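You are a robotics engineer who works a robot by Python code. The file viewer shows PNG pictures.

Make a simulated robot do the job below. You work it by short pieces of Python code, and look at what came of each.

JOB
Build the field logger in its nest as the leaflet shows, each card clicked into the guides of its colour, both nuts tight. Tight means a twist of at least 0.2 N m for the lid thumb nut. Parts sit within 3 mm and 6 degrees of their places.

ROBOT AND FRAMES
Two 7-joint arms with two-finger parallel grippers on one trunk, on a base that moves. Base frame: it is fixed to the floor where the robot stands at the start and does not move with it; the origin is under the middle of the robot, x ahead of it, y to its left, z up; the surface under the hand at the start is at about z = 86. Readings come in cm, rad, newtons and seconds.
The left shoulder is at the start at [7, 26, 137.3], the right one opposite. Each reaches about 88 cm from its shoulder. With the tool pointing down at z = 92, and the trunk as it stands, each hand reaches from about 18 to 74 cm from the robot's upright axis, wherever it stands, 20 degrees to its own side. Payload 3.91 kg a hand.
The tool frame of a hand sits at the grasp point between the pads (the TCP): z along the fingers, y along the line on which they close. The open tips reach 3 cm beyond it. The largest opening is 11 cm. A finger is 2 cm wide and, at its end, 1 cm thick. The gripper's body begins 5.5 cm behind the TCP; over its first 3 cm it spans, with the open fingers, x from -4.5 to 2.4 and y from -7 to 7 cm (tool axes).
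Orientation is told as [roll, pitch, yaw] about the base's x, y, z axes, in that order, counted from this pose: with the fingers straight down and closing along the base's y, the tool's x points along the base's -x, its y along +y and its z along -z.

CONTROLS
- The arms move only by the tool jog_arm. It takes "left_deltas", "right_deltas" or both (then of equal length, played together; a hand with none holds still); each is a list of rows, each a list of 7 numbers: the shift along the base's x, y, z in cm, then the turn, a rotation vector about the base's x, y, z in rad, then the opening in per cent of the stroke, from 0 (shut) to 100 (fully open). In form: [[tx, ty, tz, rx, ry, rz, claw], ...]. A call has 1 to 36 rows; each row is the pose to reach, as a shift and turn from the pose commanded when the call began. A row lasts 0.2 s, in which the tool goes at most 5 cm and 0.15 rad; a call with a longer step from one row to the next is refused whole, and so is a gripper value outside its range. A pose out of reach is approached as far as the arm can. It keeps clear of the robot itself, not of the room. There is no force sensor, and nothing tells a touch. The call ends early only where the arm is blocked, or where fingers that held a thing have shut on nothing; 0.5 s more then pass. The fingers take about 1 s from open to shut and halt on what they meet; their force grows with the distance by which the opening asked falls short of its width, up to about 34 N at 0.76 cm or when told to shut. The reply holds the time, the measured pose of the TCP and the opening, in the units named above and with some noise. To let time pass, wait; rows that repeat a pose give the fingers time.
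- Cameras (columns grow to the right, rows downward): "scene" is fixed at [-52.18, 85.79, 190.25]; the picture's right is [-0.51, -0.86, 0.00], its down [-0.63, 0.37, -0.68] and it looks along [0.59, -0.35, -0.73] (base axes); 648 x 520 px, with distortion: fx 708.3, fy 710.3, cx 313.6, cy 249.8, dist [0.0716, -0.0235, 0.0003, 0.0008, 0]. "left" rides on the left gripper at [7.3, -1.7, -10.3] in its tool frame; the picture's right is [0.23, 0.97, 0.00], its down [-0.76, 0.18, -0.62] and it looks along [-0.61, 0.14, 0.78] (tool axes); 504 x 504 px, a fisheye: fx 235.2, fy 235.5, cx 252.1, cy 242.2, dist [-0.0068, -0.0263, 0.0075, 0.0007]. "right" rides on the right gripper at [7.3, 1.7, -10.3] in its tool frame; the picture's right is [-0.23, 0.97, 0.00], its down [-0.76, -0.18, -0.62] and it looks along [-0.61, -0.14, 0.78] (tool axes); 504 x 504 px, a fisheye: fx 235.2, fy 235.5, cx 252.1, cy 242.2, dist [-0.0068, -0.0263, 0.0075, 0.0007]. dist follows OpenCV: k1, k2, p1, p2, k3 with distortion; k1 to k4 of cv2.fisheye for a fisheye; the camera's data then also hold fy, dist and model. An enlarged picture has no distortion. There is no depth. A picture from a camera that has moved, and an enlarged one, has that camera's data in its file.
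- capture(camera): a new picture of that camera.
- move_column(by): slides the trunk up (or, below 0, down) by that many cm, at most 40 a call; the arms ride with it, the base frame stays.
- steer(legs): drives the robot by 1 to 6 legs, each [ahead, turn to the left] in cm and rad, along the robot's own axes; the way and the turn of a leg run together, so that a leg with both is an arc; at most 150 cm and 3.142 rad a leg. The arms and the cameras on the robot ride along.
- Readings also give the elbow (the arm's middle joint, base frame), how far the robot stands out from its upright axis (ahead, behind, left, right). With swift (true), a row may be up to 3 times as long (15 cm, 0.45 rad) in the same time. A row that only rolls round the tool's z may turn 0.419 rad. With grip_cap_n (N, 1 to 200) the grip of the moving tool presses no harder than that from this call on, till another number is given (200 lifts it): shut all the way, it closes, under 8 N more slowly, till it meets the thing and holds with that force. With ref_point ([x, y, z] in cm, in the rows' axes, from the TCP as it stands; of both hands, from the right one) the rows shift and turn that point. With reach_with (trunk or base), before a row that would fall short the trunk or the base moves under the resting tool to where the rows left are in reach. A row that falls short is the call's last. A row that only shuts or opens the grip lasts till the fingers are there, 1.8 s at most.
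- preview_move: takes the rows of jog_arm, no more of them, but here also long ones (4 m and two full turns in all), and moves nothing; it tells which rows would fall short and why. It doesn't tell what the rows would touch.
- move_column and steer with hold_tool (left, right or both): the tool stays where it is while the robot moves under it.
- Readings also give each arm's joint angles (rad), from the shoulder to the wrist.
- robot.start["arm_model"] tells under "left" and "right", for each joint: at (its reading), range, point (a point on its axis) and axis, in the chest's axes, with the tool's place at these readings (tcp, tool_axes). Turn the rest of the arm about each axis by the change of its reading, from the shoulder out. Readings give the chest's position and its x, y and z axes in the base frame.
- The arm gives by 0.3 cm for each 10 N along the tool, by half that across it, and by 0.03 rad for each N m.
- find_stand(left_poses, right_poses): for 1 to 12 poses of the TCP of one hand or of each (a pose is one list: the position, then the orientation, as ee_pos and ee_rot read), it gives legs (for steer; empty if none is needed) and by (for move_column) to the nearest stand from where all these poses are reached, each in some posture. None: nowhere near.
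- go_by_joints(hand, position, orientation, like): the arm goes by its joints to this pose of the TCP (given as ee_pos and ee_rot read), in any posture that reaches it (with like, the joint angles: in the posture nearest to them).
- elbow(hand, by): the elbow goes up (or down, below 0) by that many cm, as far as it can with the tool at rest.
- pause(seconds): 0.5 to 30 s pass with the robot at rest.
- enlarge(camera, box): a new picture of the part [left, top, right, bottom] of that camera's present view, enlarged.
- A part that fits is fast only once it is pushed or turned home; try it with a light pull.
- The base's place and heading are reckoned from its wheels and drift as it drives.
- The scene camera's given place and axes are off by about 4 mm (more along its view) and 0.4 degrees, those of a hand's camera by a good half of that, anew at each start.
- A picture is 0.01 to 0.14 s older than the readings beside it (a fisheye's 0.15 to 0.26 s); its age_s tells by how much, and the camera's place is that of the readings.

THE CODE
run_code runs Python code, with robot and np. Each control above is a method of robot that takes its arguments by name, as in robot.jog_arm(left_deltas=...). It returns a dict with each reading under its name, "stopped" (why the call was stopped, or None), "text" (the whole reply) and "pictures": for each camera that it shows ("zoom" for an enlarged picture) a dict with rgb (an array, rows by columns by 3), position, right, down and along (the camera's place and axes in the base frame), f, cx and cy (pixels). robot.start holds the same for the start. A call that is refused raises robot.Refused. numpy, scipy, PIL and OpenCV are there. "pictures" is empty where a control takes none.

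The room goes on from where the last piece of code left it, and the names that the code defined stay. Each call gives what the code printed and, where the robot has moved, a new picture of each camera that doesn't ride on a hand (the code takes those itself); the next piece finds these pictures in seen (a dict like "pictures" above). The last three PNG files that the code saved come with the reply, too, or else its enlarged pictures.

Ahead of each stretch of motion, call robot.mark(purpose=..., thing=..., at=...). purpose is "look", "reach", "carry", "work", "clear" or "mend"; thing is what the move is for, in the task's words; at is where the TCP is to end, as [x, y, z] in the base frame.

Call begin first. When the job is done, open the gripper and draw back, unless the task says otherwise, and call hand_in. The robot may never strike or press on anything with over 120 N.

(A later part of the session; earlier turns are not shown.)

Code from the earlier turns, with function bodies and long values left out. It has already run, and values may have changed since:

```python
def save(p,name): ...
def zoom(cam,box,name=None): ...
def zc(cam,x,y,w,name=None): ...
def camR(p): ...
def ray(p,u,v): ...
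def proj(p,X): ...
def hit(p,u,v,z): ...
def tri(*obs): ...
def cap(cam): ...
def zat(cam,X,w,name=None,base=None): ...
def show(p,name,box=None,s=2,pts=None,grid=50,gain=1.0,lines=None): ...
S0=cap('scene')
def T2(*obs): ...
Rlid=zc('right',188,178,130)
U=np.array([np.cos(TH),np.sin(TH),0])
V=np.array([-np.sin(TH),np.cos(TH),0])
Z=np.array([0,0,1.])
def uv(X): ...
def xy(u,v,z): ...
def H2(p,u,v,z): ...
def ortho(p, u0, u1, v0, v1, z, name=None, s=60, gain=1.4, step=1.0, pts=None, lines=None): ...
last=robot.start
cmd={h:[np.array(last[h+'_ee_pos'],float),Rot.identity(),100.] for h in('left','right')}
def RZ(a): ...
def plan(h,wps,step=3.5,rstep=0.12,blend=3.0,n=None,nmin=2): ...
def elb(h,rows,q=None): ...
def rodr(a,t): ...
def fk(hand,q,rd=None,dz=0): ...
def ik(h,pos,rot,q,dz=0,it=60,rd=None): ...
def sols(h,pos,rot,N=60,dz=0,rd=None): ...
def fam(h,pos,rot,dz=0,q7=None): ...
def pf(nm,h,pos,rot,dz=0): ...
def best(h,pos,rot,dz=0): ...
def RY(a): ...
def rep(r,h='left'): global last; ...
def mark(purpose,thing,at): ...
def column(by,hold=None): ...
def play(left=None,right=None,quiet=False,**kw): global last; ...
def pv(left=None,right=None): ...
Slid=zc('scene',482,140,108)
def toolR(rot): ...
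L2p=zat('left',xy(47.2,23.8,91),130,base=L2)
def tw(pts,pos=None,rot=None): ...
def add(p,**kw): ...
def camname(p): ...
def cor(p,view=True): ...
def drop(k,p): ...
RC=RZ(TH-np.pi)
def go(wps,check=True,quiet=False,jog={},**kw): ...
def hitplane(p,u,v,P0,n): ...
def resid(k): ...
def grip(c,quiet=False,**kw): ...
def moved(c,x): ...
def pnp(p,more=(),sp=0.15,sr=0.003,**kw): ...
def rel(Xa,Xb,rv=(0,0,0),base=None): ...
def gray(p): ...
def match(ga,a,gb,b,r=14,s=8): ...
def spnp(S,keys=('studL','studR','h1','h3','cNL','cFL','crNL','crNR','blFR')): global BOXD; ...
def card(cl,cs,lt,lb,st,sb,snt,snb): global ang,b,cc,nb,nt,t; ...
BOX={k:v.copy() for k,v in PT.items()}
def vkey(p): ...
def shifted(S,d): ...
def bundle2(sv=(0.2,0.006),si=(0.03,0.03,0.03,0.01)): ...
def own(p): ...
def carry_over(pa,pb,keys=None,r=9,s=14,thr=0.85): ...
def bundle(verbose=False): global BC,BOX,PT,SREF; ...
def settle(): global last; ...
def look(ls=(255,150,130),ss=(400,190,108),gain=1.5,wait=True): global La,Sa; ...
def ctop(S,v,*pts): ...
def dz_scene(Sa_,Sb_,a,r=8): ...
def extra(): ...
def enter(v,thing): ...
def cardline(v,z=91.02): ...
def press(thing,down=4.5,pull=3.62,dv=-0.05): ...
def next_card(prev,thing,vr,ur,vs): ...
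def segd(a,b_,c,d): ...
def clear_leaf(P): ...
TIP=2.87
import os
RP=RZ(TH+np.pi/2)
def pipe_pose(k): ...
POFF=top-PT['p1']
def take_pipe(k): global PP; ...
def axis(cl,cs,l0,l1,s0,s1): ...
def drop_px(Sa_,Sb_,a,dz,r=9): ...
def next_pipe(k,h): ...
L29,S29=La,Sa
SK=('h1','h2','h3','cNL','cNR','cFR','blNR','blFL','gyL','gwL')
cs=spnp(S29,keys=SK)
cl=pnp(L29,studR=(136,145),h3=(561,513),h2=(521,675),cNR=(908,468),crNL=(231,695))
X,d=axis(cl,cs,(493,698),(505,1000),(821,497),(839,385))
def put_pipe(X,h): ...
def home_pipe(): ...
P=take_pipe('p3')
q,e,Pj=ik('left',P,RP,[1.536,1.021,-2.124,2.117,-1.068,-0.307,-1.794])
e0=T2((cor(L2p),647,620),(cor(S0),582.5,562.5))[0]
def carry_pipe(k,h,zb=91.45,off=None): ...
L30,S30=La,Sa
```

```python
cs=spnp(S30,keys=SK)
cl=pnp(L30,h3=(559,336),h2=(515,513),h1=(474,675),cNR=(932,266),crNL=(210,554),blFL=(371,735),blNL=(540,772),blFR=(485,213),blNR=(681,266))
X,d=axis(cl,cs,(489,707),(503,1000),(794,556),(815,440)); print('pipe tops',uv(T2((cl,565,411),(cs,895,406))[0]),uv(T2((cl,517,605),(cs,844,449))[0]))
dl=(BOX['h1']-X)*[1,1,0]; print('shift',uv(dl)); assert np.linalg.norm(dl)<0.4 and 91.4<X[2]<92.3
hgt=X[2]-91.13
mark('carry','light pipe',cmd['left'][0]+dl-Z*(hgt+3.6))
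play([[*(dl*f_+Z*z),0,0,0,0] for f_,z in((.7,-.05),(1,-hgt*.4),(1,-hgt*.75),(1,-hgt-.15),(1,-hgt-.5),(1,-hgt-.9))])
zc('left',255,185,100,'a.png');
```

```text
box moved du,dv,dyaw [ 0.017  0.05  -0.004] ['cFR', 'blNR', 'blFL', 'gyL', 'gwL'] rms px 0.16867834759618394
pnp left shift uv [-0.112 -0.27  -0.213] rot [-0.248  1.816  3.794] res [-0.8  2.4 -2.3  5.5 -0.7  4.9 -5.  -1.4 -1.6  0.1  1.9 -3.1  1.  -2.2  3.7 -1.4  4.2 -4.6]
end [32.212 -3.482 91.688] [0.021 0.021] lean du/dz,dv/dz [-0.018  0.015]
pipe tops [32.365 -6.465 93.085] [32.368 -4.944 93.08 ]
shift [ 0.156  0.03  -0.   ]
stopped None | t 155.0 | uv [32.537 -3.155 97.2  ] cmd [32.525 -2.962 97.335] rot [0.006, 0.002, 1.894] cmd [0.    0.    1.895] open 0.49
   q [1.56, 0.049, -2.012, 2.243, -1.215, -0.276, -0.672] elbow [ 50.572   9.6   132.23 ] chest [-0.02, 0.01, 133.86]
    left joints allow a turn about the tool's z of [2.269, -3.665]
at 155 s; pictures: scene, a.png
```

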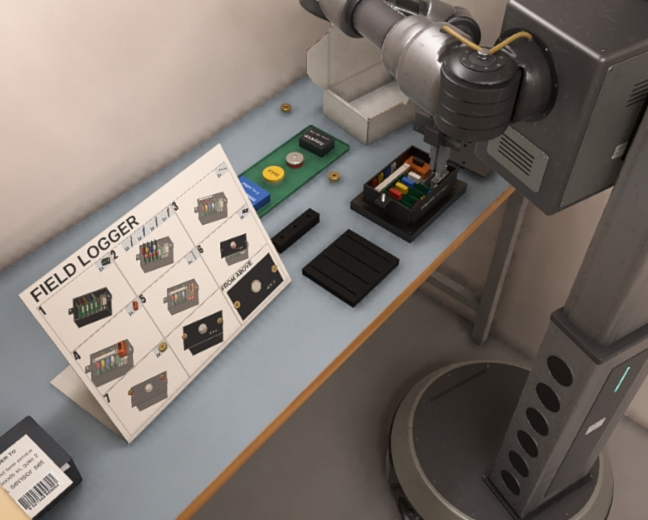

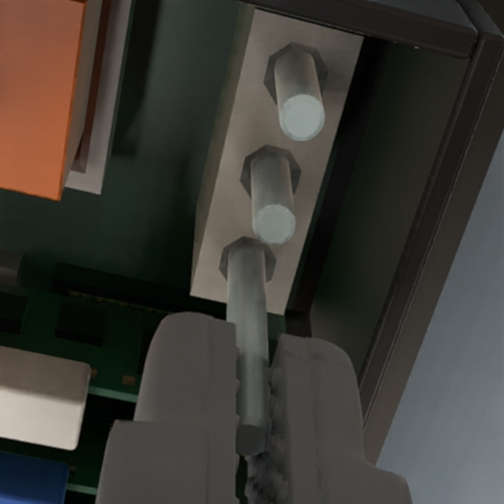

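```python
home_pipe(); os.remove('b.png')
a_,b_=cor(Slid),cor(Rlid)
LID={k:T2((a_,*s_),(b_,*r_)) for k,s_,r_ in(('holeL',(430,788),(794,438)),('cNL',(678,959),(698,237)),('l1',(981,515),(398,569)),('l2',(1021,478),(366,592)),('knob',(726,457),(551,620)))}
for k,(X,e) in LID.items(): print(k,uv(X),e)
zl=np.mean([LID[k][0][2] for k in('holeL','cNL','l1','l2')]); hl,hr=H2(b_,794,438,zl),H2(b_,361,734,zl); LC=(hl+hr)/2; print('centre',uv(LC),np.linalg.norm(hl-hr),uv(hl-hr))
print('knob dia',np.linalg.norm(H2(a_,598,525,zl)-H2(a_,825,545,zl)),np.linalg.norm(H2(a_,611,458,zl+1.6)-H2(a_,836,482,zl+1.6)))
p0=cmd['left'][0]
for lean in(0,0.12,0.2):
    RL=RC*RY(-lean); PL=LC+Z*.35+RL.apply([0,0,TIP])
    wp=[(p0+Z*2.5,RP,9.5),(p0+Z*5.3,RP,20),(PL+xy(0,6,9),RL,58),(PL+Z*4,RL,58),(PL,RL,58)]
    rows=plan('left',wp,step=3,blend=1.5); print(lean); pv(rows); q,e,er=elb('left',rows)[-1]; print(q,uv(e),er)
```

```text
at [32.511 -3.136 94.47 ] cmd [32.525 -2.962 94.235] open 0.49 rot [0.004, 0.003, 1.895]
holeL [ 32.996 -15.781  87.519] [0.004 0.004]
cNL [ 27.024 -14.729  87.472] [0.002 0.002]
l1 [ 29.438 -29.482  87.534] [0.004 0.004]
l2 [ 29.44  -30.991  87.528] [0.001 0.001]
knob [ 33.036 -25.446  89.462] [0.035 0.035]
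centre [ 33.032 -25.5    87.513] 19.43794065750141 [-0.063 19.438  0.   ]
knob dia 4.267945194354586 4.197305049851119
0
preview: every row is in reach
[ 1.366 -0.401 -1.965  1.224 -1.217 -0.077  0.419] [ 40.451  -4.494 125.902] 0.9595537506784119
0.12
preview: every row is in reach
[ 1.375 -0.388 -1.975  1.18  -1.158  0.064  0.35 ] [ 40.88   -4.143 126.111] 1.4382834676852393e-14
0.2
preview: every row is in reach
[ 1.364 -0.371 -1.963  1.13  -1.147  0.146  0.288] [ 41.227  -3.68  125.715] 3.157869267926418e-14
at 157 s; pictures: scene, a.png
```

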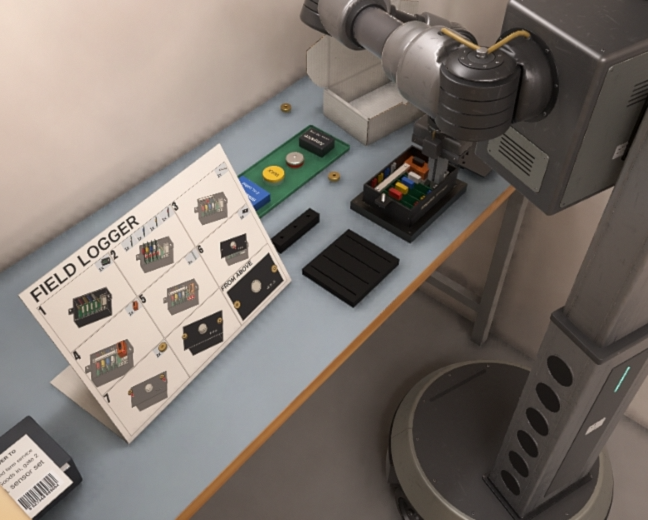

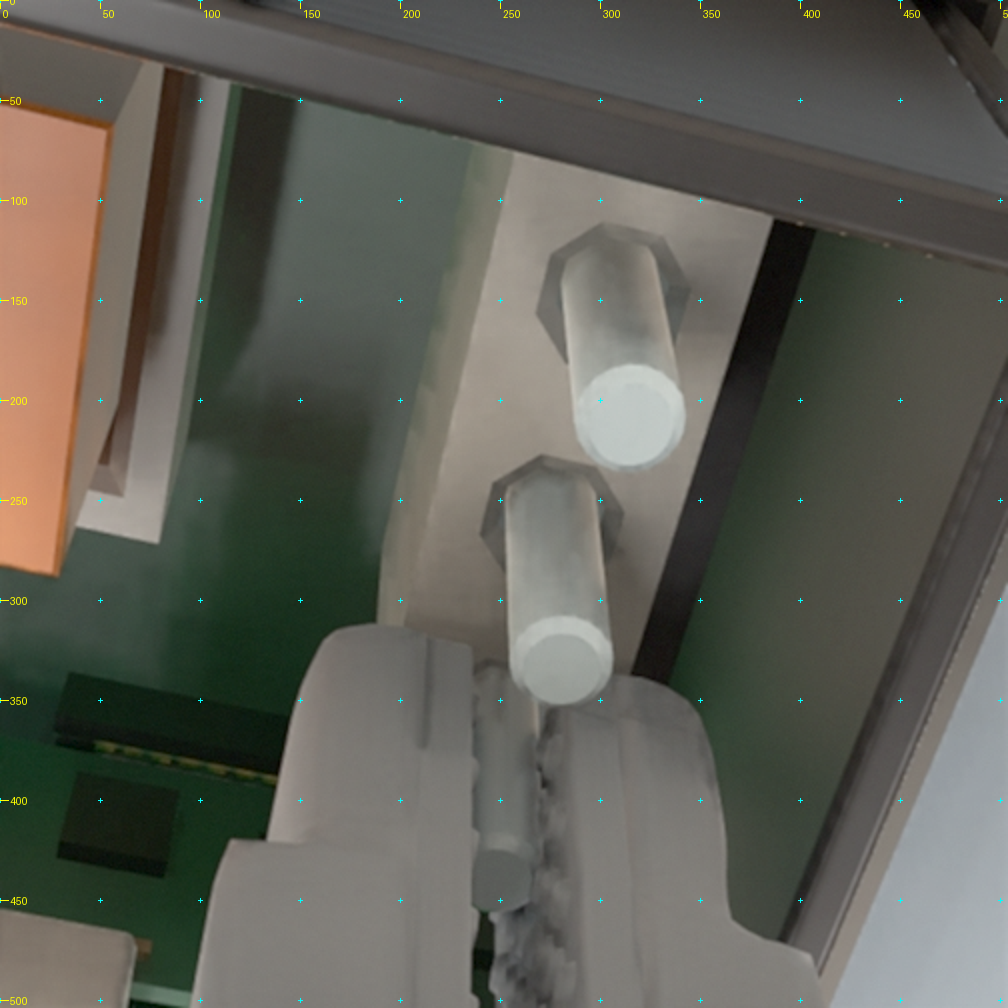

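```python
import inspect
print(uv(cmd['left'][0]), cmd['left'][2])
print({k:v for k,v in last.items() if k not in('pictures','text')})
```

```text
[32.525 -2.962 94.235] 0.0
{'stopped': None, 'clock': 157.3, 'left_ee_pos': [31.82, 7.37, 94.47], 'left_ee_rot': [0.004, 0.003, 1.895], 'left_opening': 0.49, 'left_joint angles': [1.494, 0.051, -2.051, 2.187, -1.204, -0.339, -0.726], 'left_elbow': [44.57, 25.07, 129.53], 'right_ee_pos': [57.02, -1.07, 127.06], 'right_ee_rot': [0.0, -0.004, -0.796], 'right_opening': 11.0, 'right_joint angles': [2.204, -0.141, -2.126, 1.178, -1.222, 0.817, -2.632], 'right_elbow': [37.88, -18.23, 154.42], 'trunk travel left (down, up)': [-84.8, 9.2], 'robot x, y, heading': [-0.32, 0.31, -0.001], 'stands out': [62.8, 28.4, 33.4, 32.5], 'chest position': [0.04, 0.04, 133.87], 'chest axes': [[1.0, 0.0, 0.0003], [0.0, 1.0, 0.0004], [-0.0003, -0.0004, 1.0]]}
at 157 s; pictures: none, as the robot has not moved
```

```python
p0=cmd['left'][0].copy(); dz=94.5-p0[2]
mark('clear','light pipe',p0+Z*(dz+5.3))
play([[0,0,dz,0,0,0,0],[0,0,dz,0,0,0,9.5],[0,0,dz,0,0,0,9.5]],grip_cap_n=200)
print(last['left_opening'])
p0=cmd['left'][0].copy()
lean=0.12; RL=RC*RY(-lean); PL=LC+Z*.35+RL.apply([0,0,TIP])
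print(uv(PL),uv(LC), uv(tw([[0,0,TIP]],PL,RL)[0]))
wp=[(p0+Z*2.5,RP,9.5),(p0+Z*5.3,RP,20),(PL+xy(0,6,9),RL,58),(PL+Z*4,RL,58)]
rows=plan('left',wp); print(len(rows)); pv(rows)
for q,e,er in elb('left',rows)[::4]: print(np.round(q,2),uv(e),round(er,2))
```

```text
stopped None | t 158.5 | uv [32.607 -2.946 94.26 ] cmd [32.525 -2.962 94.5  ] rot [0.003, 0.001, 1.895] cmd [0.    0.    1.895] open 1.09
   q [1.494, 0.051, -2.051, 2.189, -1.206, -0.339, -0.724] elbow [ 50.23    9.588 129.53 ] chest [0.11, -0.05, 133.9]
    left joints allow a turn about the tool's z of [2.269, -3.665]
1.09
[ 33.376 -25.5    90.713] [ 33.032 -25.5    87.513] [ 33.032 -25.5    87.863]
19
preview: every row is in reach
[ 1.53  0.05 -2.03  2.22 -1.22 -0.31 -0.69] [ 50.54    9.474 130.805] 0.0
[ 1.61  0.   -1.94  2.17 -1.23 -0.15 -0.37] [ 49.946   7.614 134.372] 0.0
[ 1.59 -0.07 -1.89  1.98 -1.24 -0.05 -0.01] [ 48.8     5.137 133.679] 0.0
[ 1.56 -0.14 -1.84  1.78 -1.26  0.01  0.34] [ 47.438   2.732 132.538] 0.0
[ 1.48 -0.29 -1.86  1.44 -1.24  0.05  0.48] [ 44.08   -1.683 129.891] 0.0
at 158 s; pictures: scene
```

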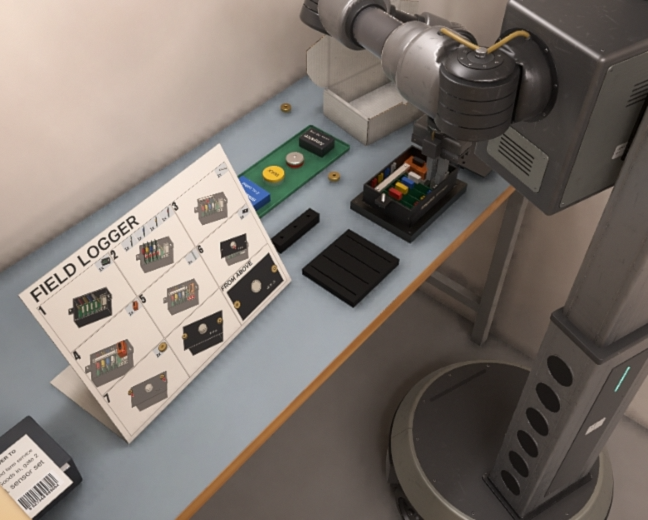

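```python
mark('reach','lid',PL+Z*4)
go(wp)
settle()
Lf=own(cap('left')); show(Lf,'c.png',gain=1.5)
Rz=zc('right',165,95,150); show(Rz,'b.png',gain=1.5)
Sa=zc('scene',400,190,108); show(Sa,'a.png',gain=1.5)
```

```text
stopped None | t 162.6 | uv [ 33.371 -25.438  94.62 ] cmd [ 33.376 -25.5    94.713] rot [-0.004, -0.119, -2.818] cmd [ 0.    -0.12  -2.818] open 6.18
   q [1.459, -0.372, -1.93, 1.269, -1.192, 0.105, 0.415] elbow [ 41.915  -3.591 129.16 ] chest [0.1, -0.08, 133.93]
    left joints allow a turn about the tool's z of [3.491, -2.618]
at [ 33.336 -25.447  94.64 ] cmd [ 33.376 -25.5    94.713] open 6.18 rot [-0.003, -0.119, -2.818]
at 163 s; pictures: scene, c.png, b.png, a.png
```

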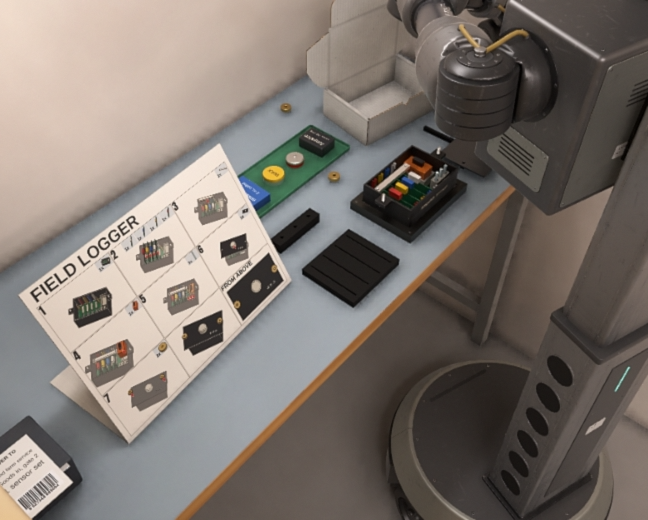

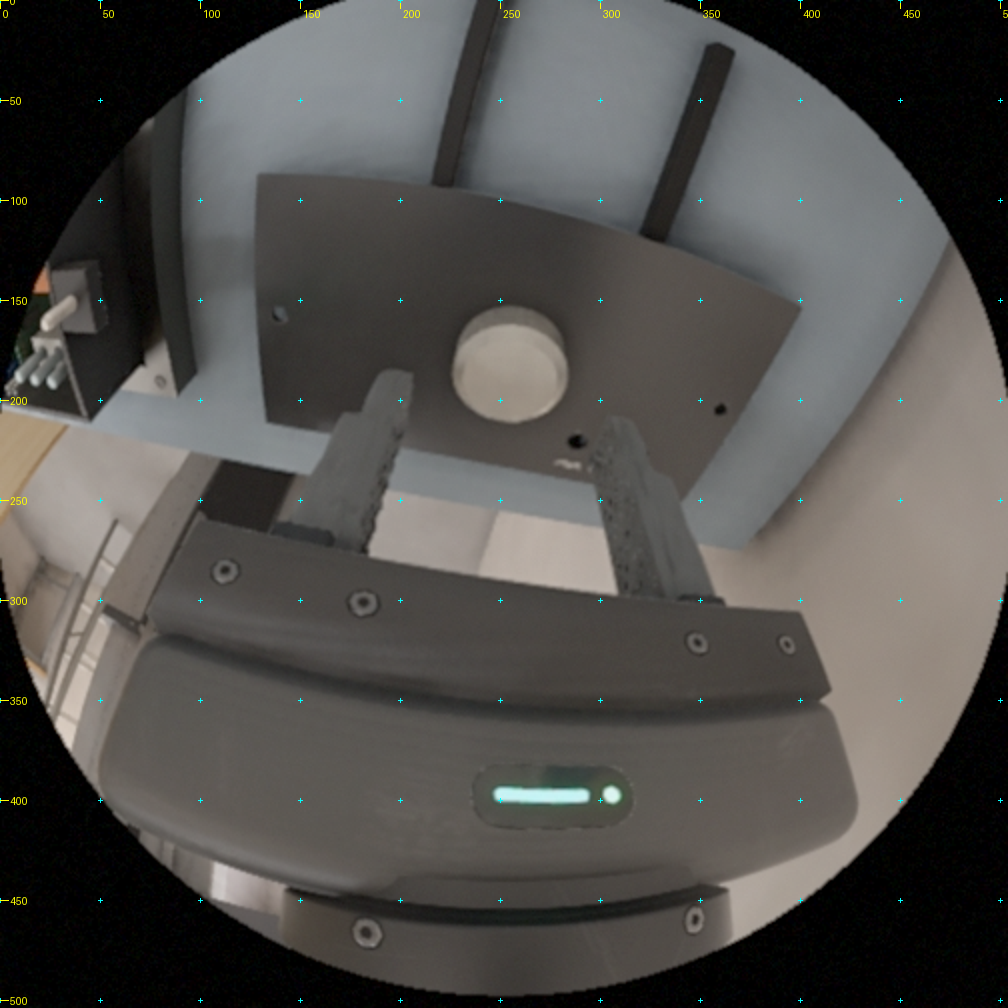

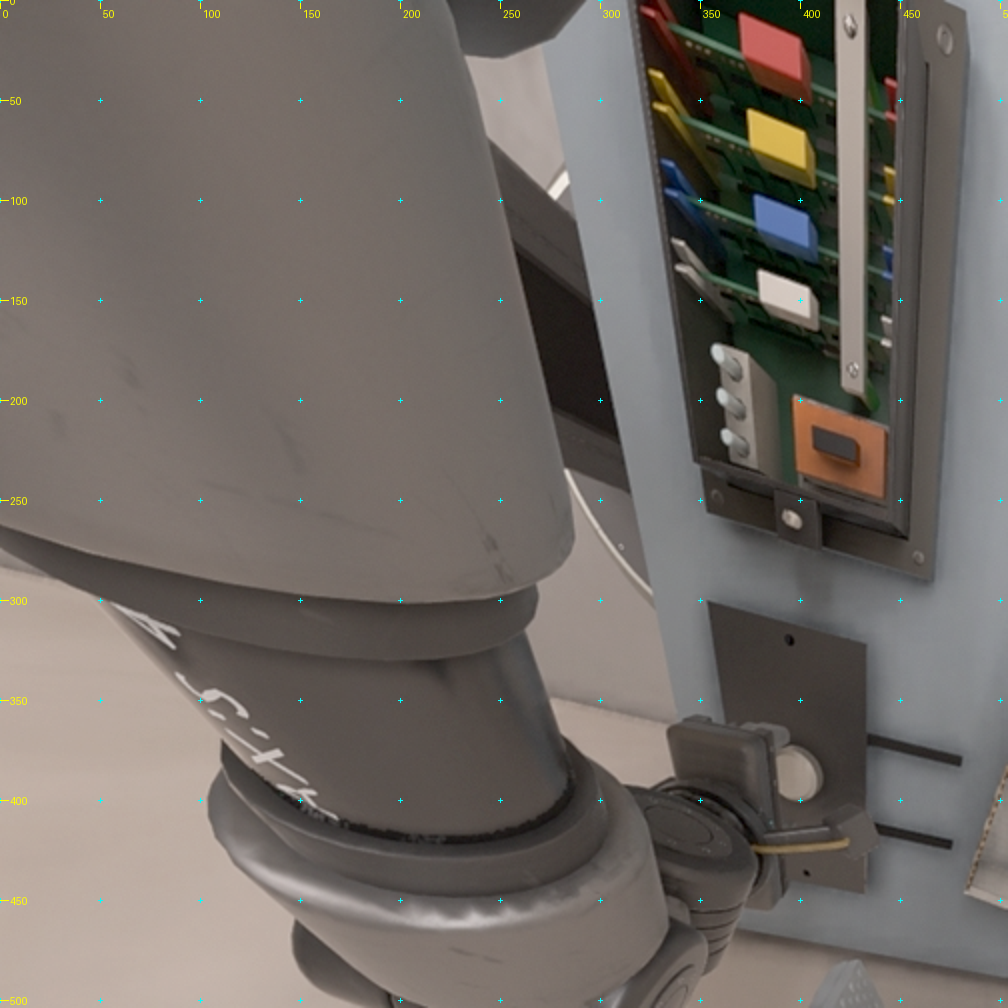

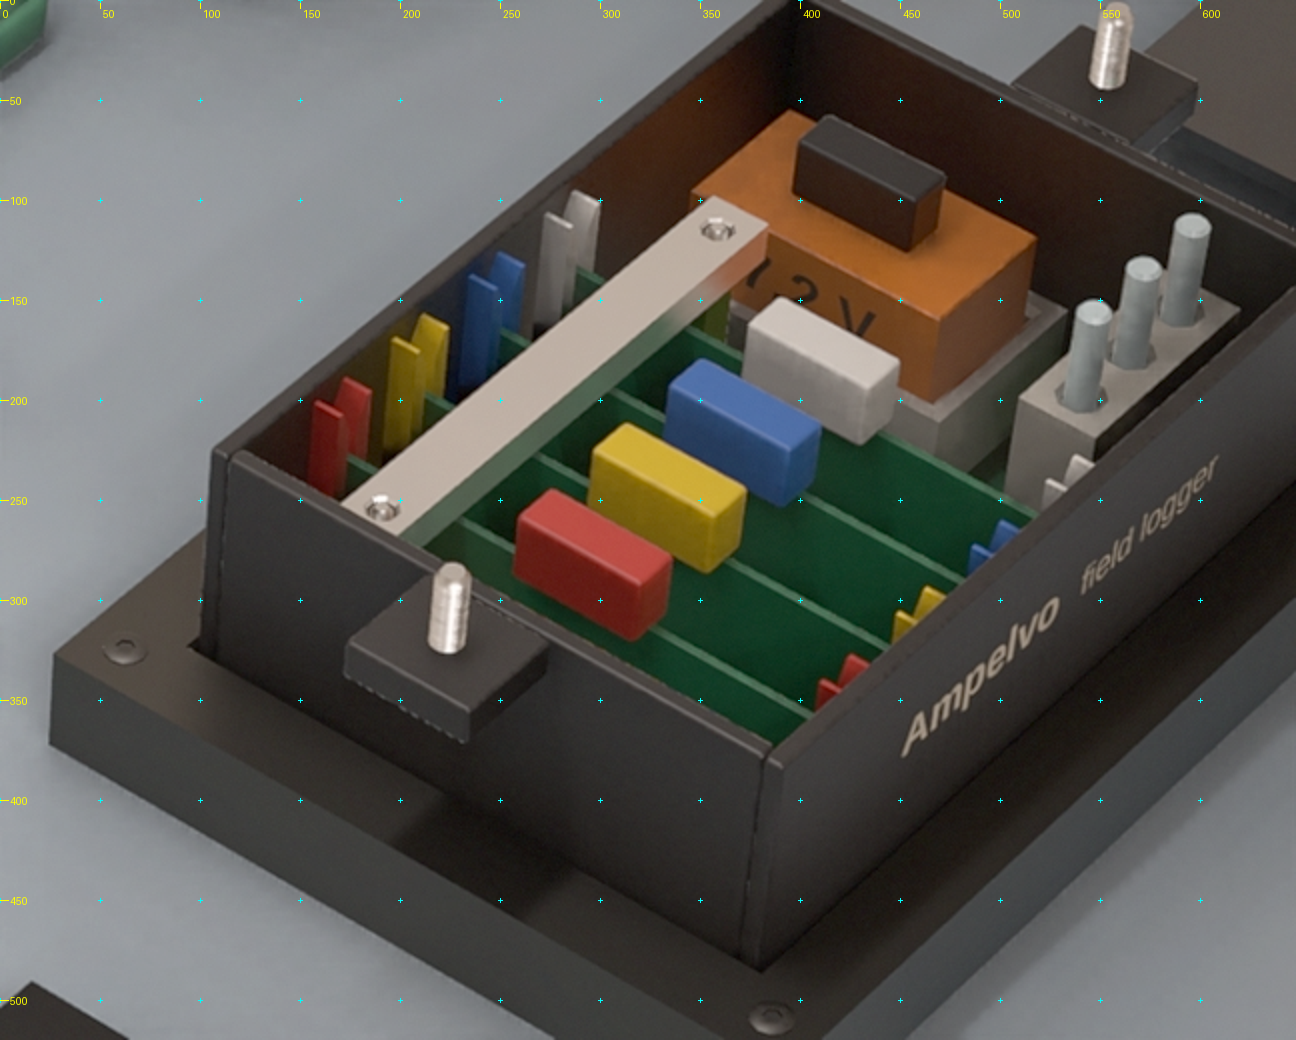

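```python
S_pre=Sa
A1=own(zc('left',140,157,60)); A2=own(zc('left',360,204,60)); A3=own(zc('left',255,188,120))
show(A1,'a.png',gain=1.5); show(A2,'b.png',gain=1.5)
th=np.linspace(0,2*np.pi,24,endpoint=False)
def ring(c,r): return [c+r*(np.cos(t)*U+np.sin(t)*V) for t in th]
K=LC.copy(); K[2]=89.46
show(A3,'c.png',gain=1.5,pts=ring(K,2.1)+ring(LC,2.1))
```

```text
at 163 s; pictures: a.png, b.png, c.png
```

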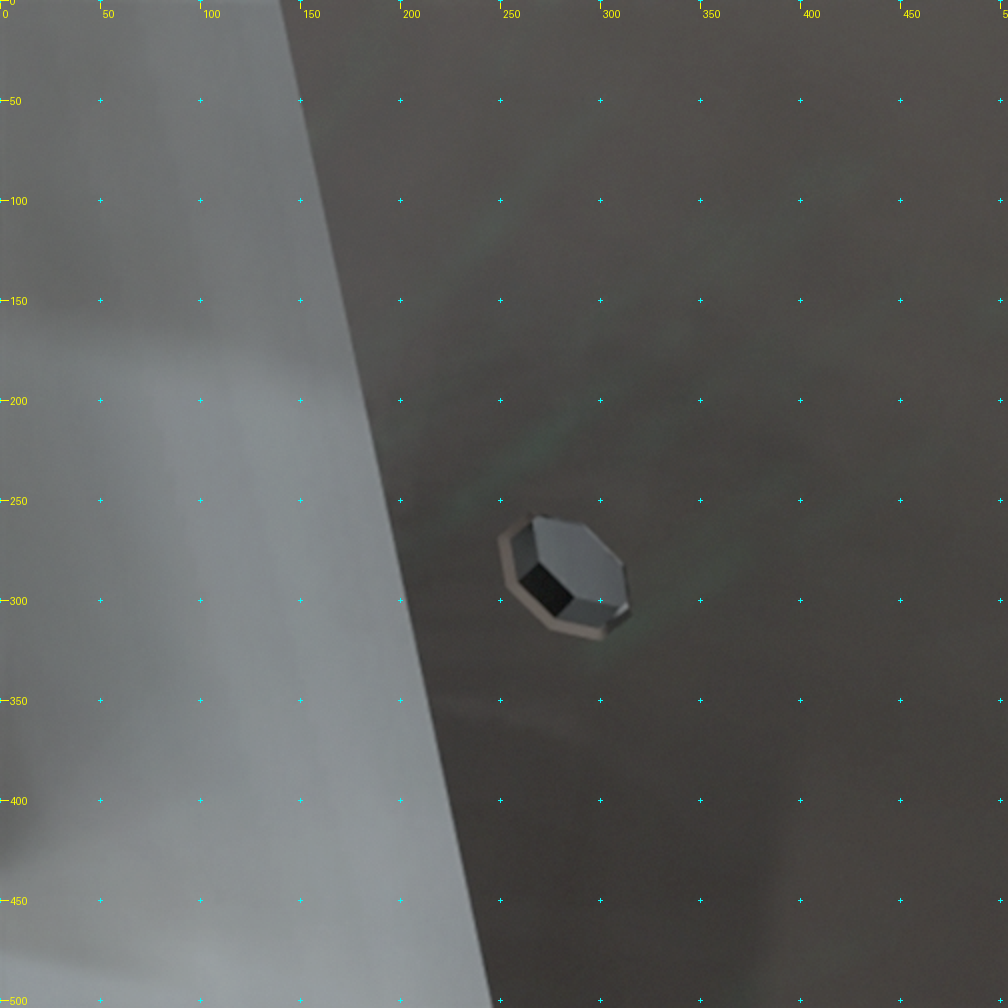

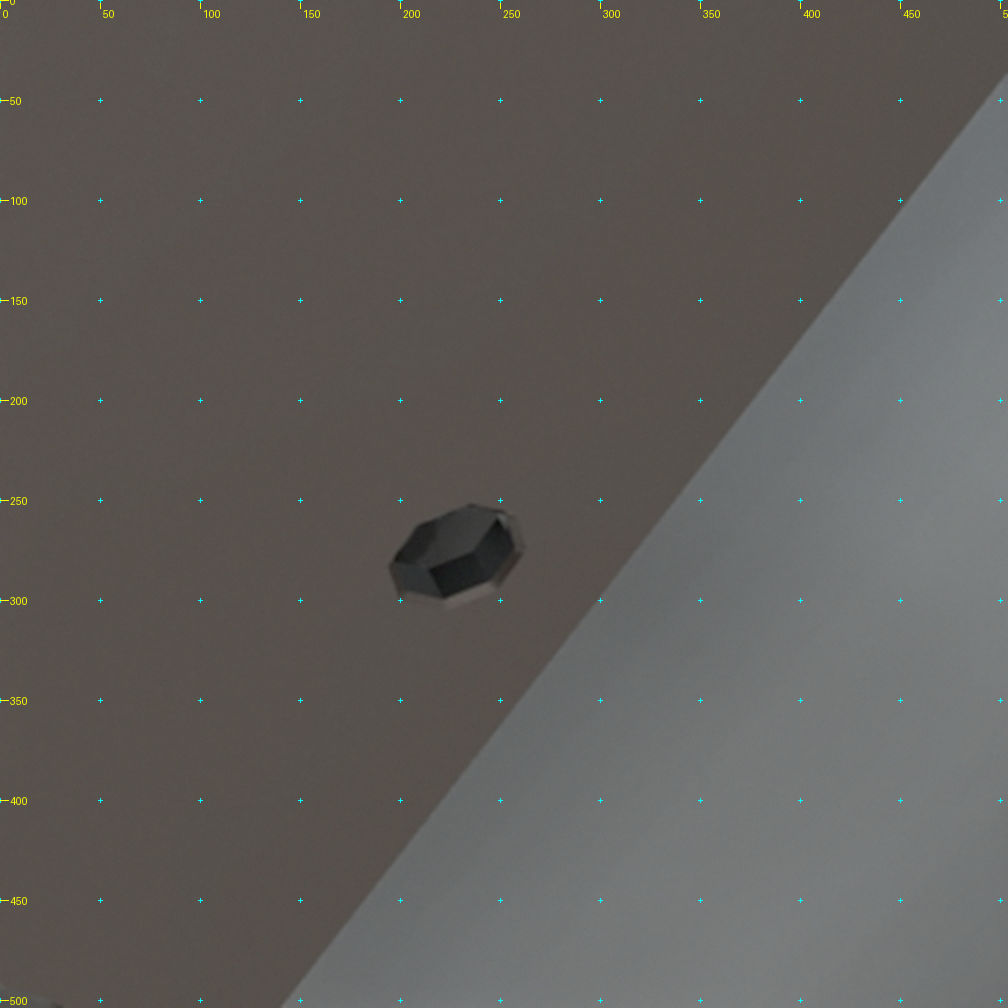

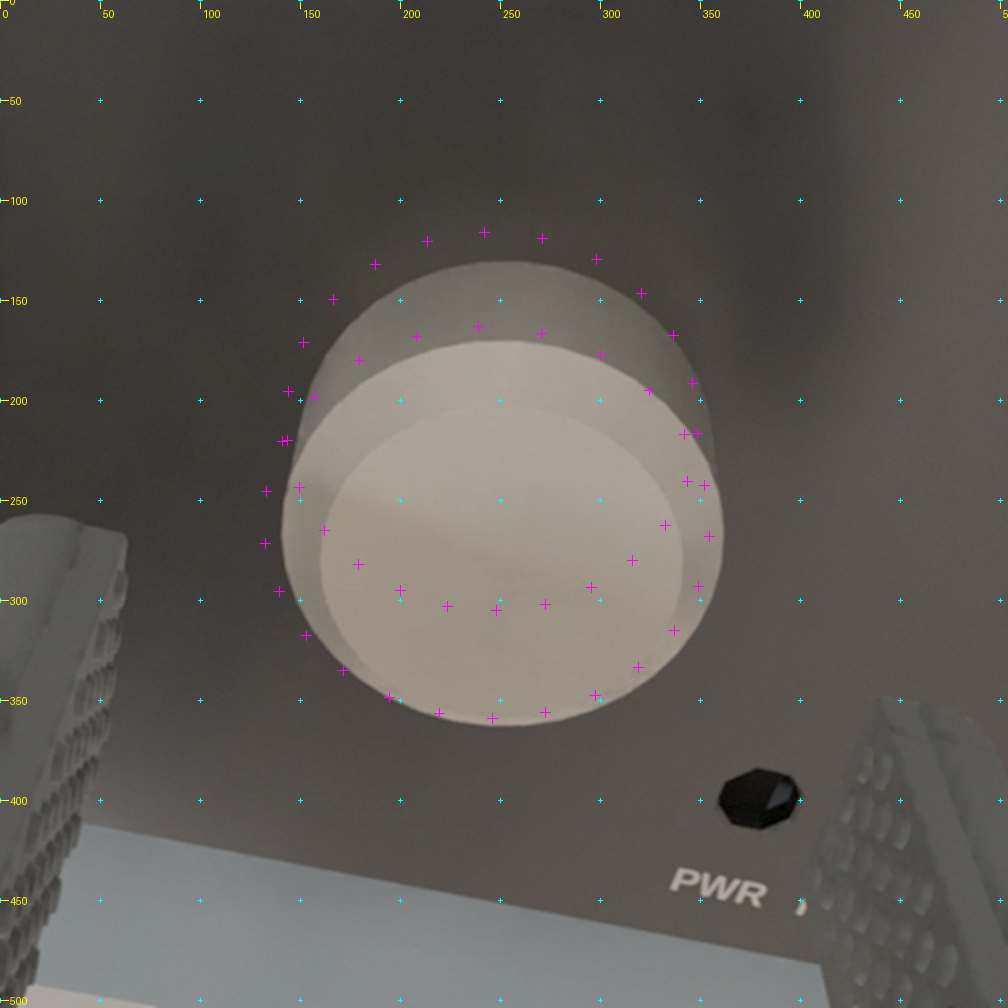

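```python
for z in (87.3,87.4,87.5,87.6):
    a=H2(A1,565,577,z); b=H2(A2,457,555,z); print(z,uv(a),uv(b),np.linalg.norm(a-b),uv((a+b)/2), uv(H2(A3,759,798,z)))
def circ(P):
    P=np.array(P); A=np.c_[2*P[:,0],2*P[:,1],np.ones(len(P))]; s=np.linalg.lstsq(A,(P[:,:2]**2).sum(1),rcond=None)[0]
    r=np.sqrt(s[2]+s[0]**2+s[1]**2); return np.array([s[0],s[1],P[0,2]]),r
for z in (88.6,88.8,89.0,89.2,89.4,89.6):
    c,r=circ([H2(A3,*p,z) for p in [(282,535),(500,340),(724,535),(505,726),(330,420),(660,395)]]); c2,r2=circ([H2(A3,*p,z) for p in [(320,560),(500,406),(683,560),(505,721)]])
    print(z,uv(c),r,uv(c2),r2)
print(circ([H2(A3,*p,87.5) for p in [(303,400),(400,285),(505,261),(620,293),(708,405)]]), uv(circ([H2(A3,*p,87.5) for p in [(303,400),(400,285),(505,261),(620,293),(708,405)]])[0]))
# hole octagon size
for P in ([(510,537),(519,581),(555,617),(600,628),(624,615)],[(498,538),(506,585),(550,629),(601,640),(631,617),(624,566),(585,523),(532,513)]):
    print(circ([H2(A1,*p,87.5) for p in P]))
```

```text
87.3 [ 32.685 -15.765  87.3  ] [ 32.639 -35.75   87.3  ] 19.984993247678354 [ 32.662 -25.757  87.3  ] [ 29.017 -29.82   87.3  ]
87.4 [ 32.74  -15.813  87.4  ] [ 32.695 -35.679  87.4  ] 19.865805561018796 [ 32.717 -25.746  87.4  ] [ 29.094 -29.784  87.4  ]
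87.5 [ 32.795 -15.861  87.5  ] [ 32.75  -35.607  87.5  ] 19.746617874359256 [ 32.772 -25.734  87.5  ] [ 29.171 -29.748  87.5  ]
87.6 [ 32.85  -15.909  87.6  ] [ 32.805 -35.536  87.6  ] 19.627430187699716 [ 32.828 -25.722  87.6  ] [ 29.247 -29.712  87.6  ]
88.6 [ 32.438 -25.801  88.6  ] 2.2097142395130245 [ 32.15 -25.84  88.6 ] 1.8474703783476223
88.8 [ 32.56  -25.775  88.8  ] 2.181142194638722 [ 32.276 -25.814  88.8  ] 1.8235822186884478
89.0 [ 32.683 -25.749  89.   ] 2.1525701497644096 [ 32.402 -25.787  89.   ] 1.7996940590297388
89.2 [ 32.805 -25.724  89.2  ] 2.1239981048905086 [ 32.528 -25.761  89.2  ] 1.7758058993703696
89.4 [ 32.927 -25.698  89.4  ] 2.095426060016167 [ 32.654 -25.734  89.4  ] 1.7519177397124062
89.6 [ 33.05  -25.672  89.6  ] 2.0668540151416495 [ 32.78  -25.708  89.6  ] 1.7280295800532748
(array([ 39.213, -13.961,  87.5  ]), np.float64(2.1652139656952363)) [ 32.734 -25.71   87.5  ]
(array([36.199, -4.629, 87.5  ]), np.float64(0.3950573295384672))
(array([36.141, -4.609, 87.5  ]), np.float64(0.44442133510286363))
at 163 s; pictures: none, as the robot has not moved
```

```python
LC2=xy(32.90,-25.70,87.76)
PL=LC2+Z*.33-U*0.06+RL.apply([0,0,TIP])
mark('reach','lid',PL)
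go([(PL,RL,52)],step=2.0)
grip(0)
settle()
B1=own(zc('left',112,178,70)); B2=own(zc('left',378,238,70)); Lf2=own(cap('left'))
show(B1,'a.png',gain=1.5); show(B2,'b.png',gain=1.5); show(Lf2,'c.png',gain=1.5)
```

```text
stopped None | t 164.1 | uv [ 33.168 -25.823  90.83 ] cmd [ 33.184 -25.7    90.939] rot [-0.003, -0.119, -2.818] cmd [ 0.    -0.12  -2.818] open 5.88
   q [1.382, -0.4, -1.993, 1.176, -1.145, 0.082, 0.363] elbow [ 40.601  -4.49  126.32 ] chest [0.11, -0.08, 133.93]
    left joints allow a turn about the tool's z of [3.316, -2.793]
stopped None | t 165.9 | uv [ 33.219 -25.83   90.81 ] cmd [ 33.184 -25.7    90.939] rot [-0.003, -0.119, -2.818] cmd [ 0.    -0.12  -2.818] open 4.12
   q [1.382, -0.4, -1.993, 1.175, -1.145, 0.084, 0.361] elbow [ 40.601  -4.49  126.32 ] chest [0.13, -0.09, 133.93]
    left joints allow a turn about the tool's z of [3.316, -2.793]
at [ 33.209 -25.827  90.81 ] cmd [ 33.184 -25.7    90.939] open 4.12 rot [-0.003, -0.119, -2.818]
at 166 s; pictures: scene, a.png, b.png, c.png
```

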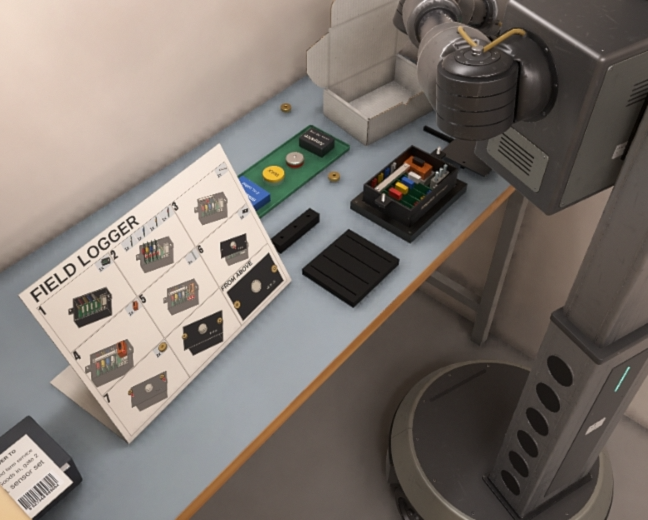

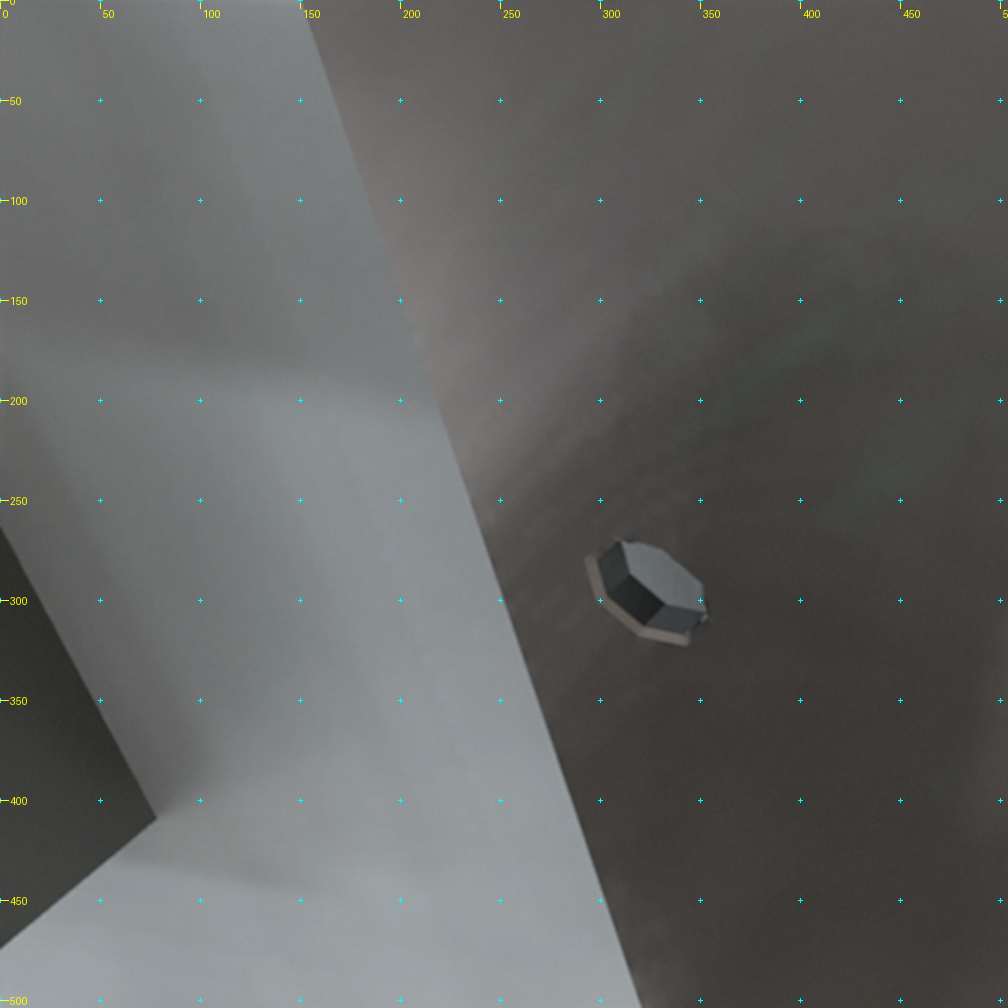

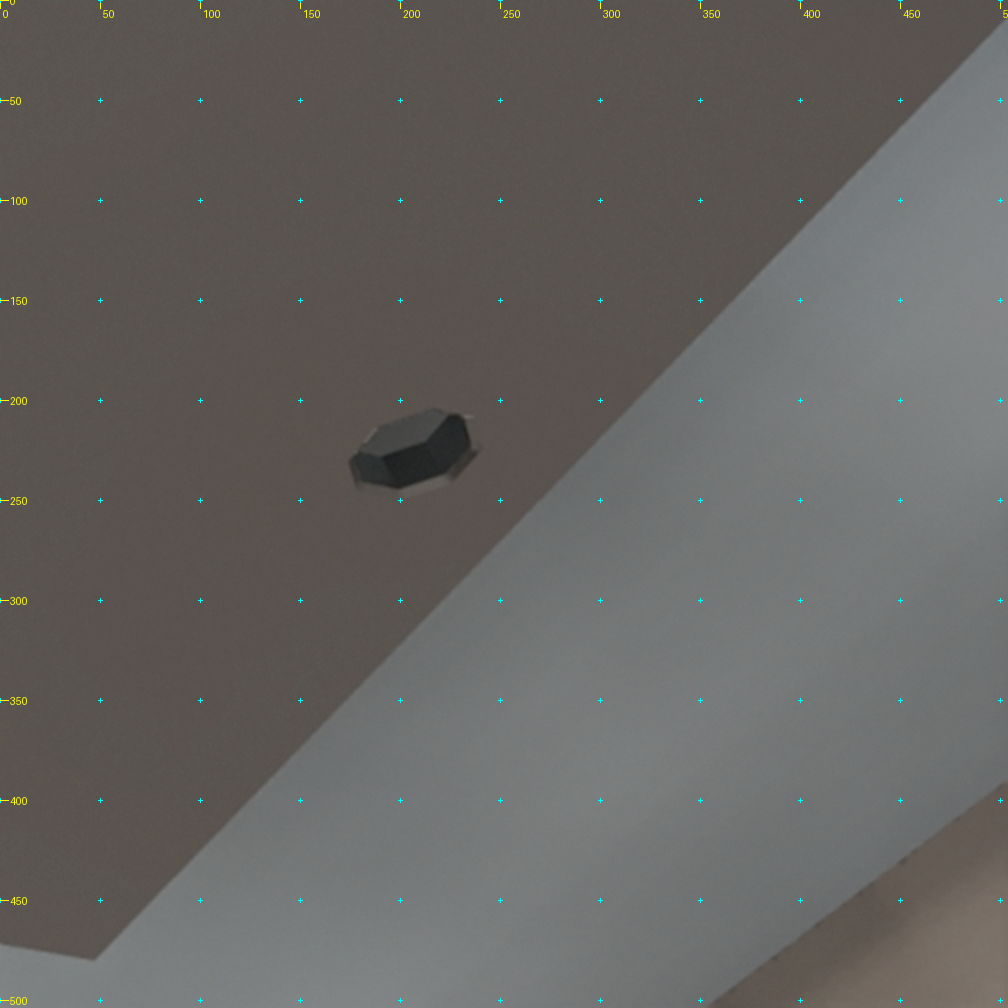

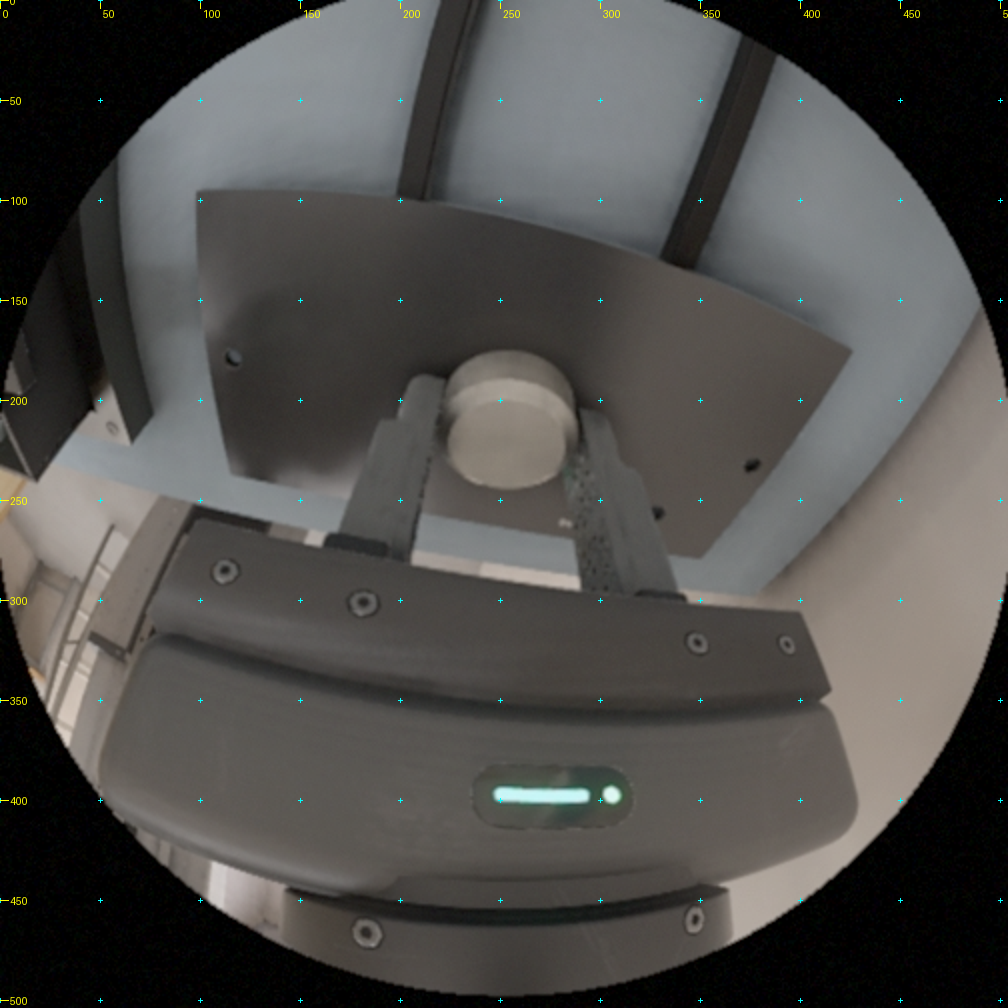

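```python
for z in (87.6,87.7,87.8,87.9):
    a=H2(B1,647,592,z); b=H2(B2,415,453,z); print(z,uv(a),uv(b),np.linalg.norm(a-b),uv((a+b)/2))
Sb=spnp(S_pre)
print({k:uv(BOX[k]) for k in ('studL','studR')}, np.linalg.norm(BOX['studL']-BOX['studR']))
hl=H2(B1,647,592,87.78); hr=H2(B2,415,453,87.78); hc=(hl+hr)/2
sc_=(BOX['studL']+BOX['studR'])/2
tgt=sc_+xy(0.1,0.15,0); tgt[2]=94.31+0.4+1.2
pos,rot=rel(hc,tgt)
p0=cmd['left'][0]
wp=[(p0+Z*6.5+xy(0,0,0),None,0),(np.r_[(p0+xy(0.5,3,0))[:2],pos[2]+0.8],None,0),(pos+Z*.8-V*3,None,0),(pos,rot,0)]
rows=plan('left',wp,step=3.0); pv(rows)
for r in rows: print(uv(hl+r[:3]))
```

```text
87.6 [ 32.784 -15.908  87.6  ] [ 32.722 -35.816  87.6  ] 19.90778887836979 [ 32.753 -25.862  87.6  ]
87.7 [ 32.854 -15.972  87.7  ] [ 32.792 -35.723  87.7  ] 19.750956964782123 [ 32.823 -25.847  87.7  ]
87.8 [ 32.924 -16.036  87.8  ] [ 32.863 -35.63   87.8  ] 19.59412505119449 [ 32.894 -25.833  87.8  ]
87.9 [ 32.995 -16.099  87.9  ] [ 32.934 -35.536  87.9  ] 19.43729313760683 [ 32.964 -25.818  87.9  ]
box moved du,dv,dyaw [ 0.03   0.036 -0.003] ['studL', 'cNL', 'cFL'] rms px 0.041598640099409216
{'studL': array([35.919, 10.204, 94.314]), 'studR': array([35.952, -9.171, 94.307])} 19.37585299412601
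preview: every row is in reach
[ 32.91  -16.023  88.9  ]
[ 32.91  -16.023  91.141]
[ 32.953 -15.767  93.817]
[ 33.227 -14.117  95.796]
[ 33.586 -11.654  96.683]
[33.946 -8.886 96.71 ]
[34.306 -6.108 96.71 ]
[34.666 -3.33  96.71 ]
[35.026 -0.553 96.71 ]
[35.385  2.225 96.71 ]
[35.745  5.003 96.71 ]
[36.034  7.766 96.567]
[36.066  9.577 96.151]
[36.066 10.479 95.91 ]
at 166 s; pictures: scene
```

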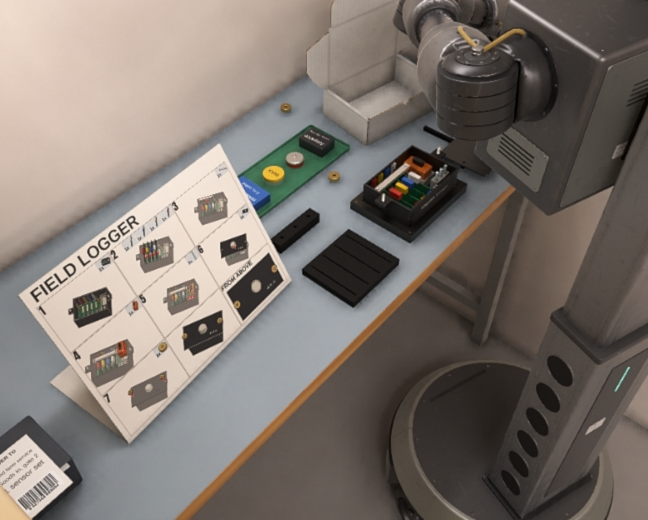

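```python
hl=H2(B1,647,592,87.87); hr=H2(B2,415,453,87.87); hc=(hl+hr)/2
pos,rot=rel(hc,tgt)
wp=[(p0+Z*6.5,None,0),(np.r_[(p0+xy(0.5,3,0))[:2],pos[2]+0.9],None,0),(pos+Z*.9-V*3,None,0),(pos,rot,0)]
mark('carry','lid',pos-Z*2.8)
go(wp,step=3.0)
settle()
def lidlook(wait=False):
    global C1,C2,Sa,Ra,Lf3
    if wait: settle()
    C1=own(zc('left',112,178,70)); C2=own(zc('left',378,238,70)); Sa=zc('scene',400,190,108); Ra=zc('right',167,60,44)
lidlook()
Lf3=own(cap('left'))
show(Lf3,'a.png',gain=1.5); show(Sa,'b.png',gain=1.5); show(Ra,'c.png',gain=1.5)
```

```text
stopped None | t 170.0 | uv [36.165  0.68  98.93 ] cmd [36.276  0.789 98.979] rot [-0.003, -0.119, -2.818] cmd [ 0.    -0.12  -2.818] open 4.12
   q [1.581, 0.291, -1.955, 2.239, -1.189, -0.129, 0.654] elbow [ 52.783  18.204 132.98 ] chest [0.14, -0.08, 133.7]
    left joints allow a turn about the tool's z of [3.665, -2.269]
at [36.235  0.73  98.72 ] cmd [36.276  0.789 98.979] open 4.12 rot [-0.003, -0.119, -2.818]
at 171 s; pictures: scene, a.png, b.png, c.png
```

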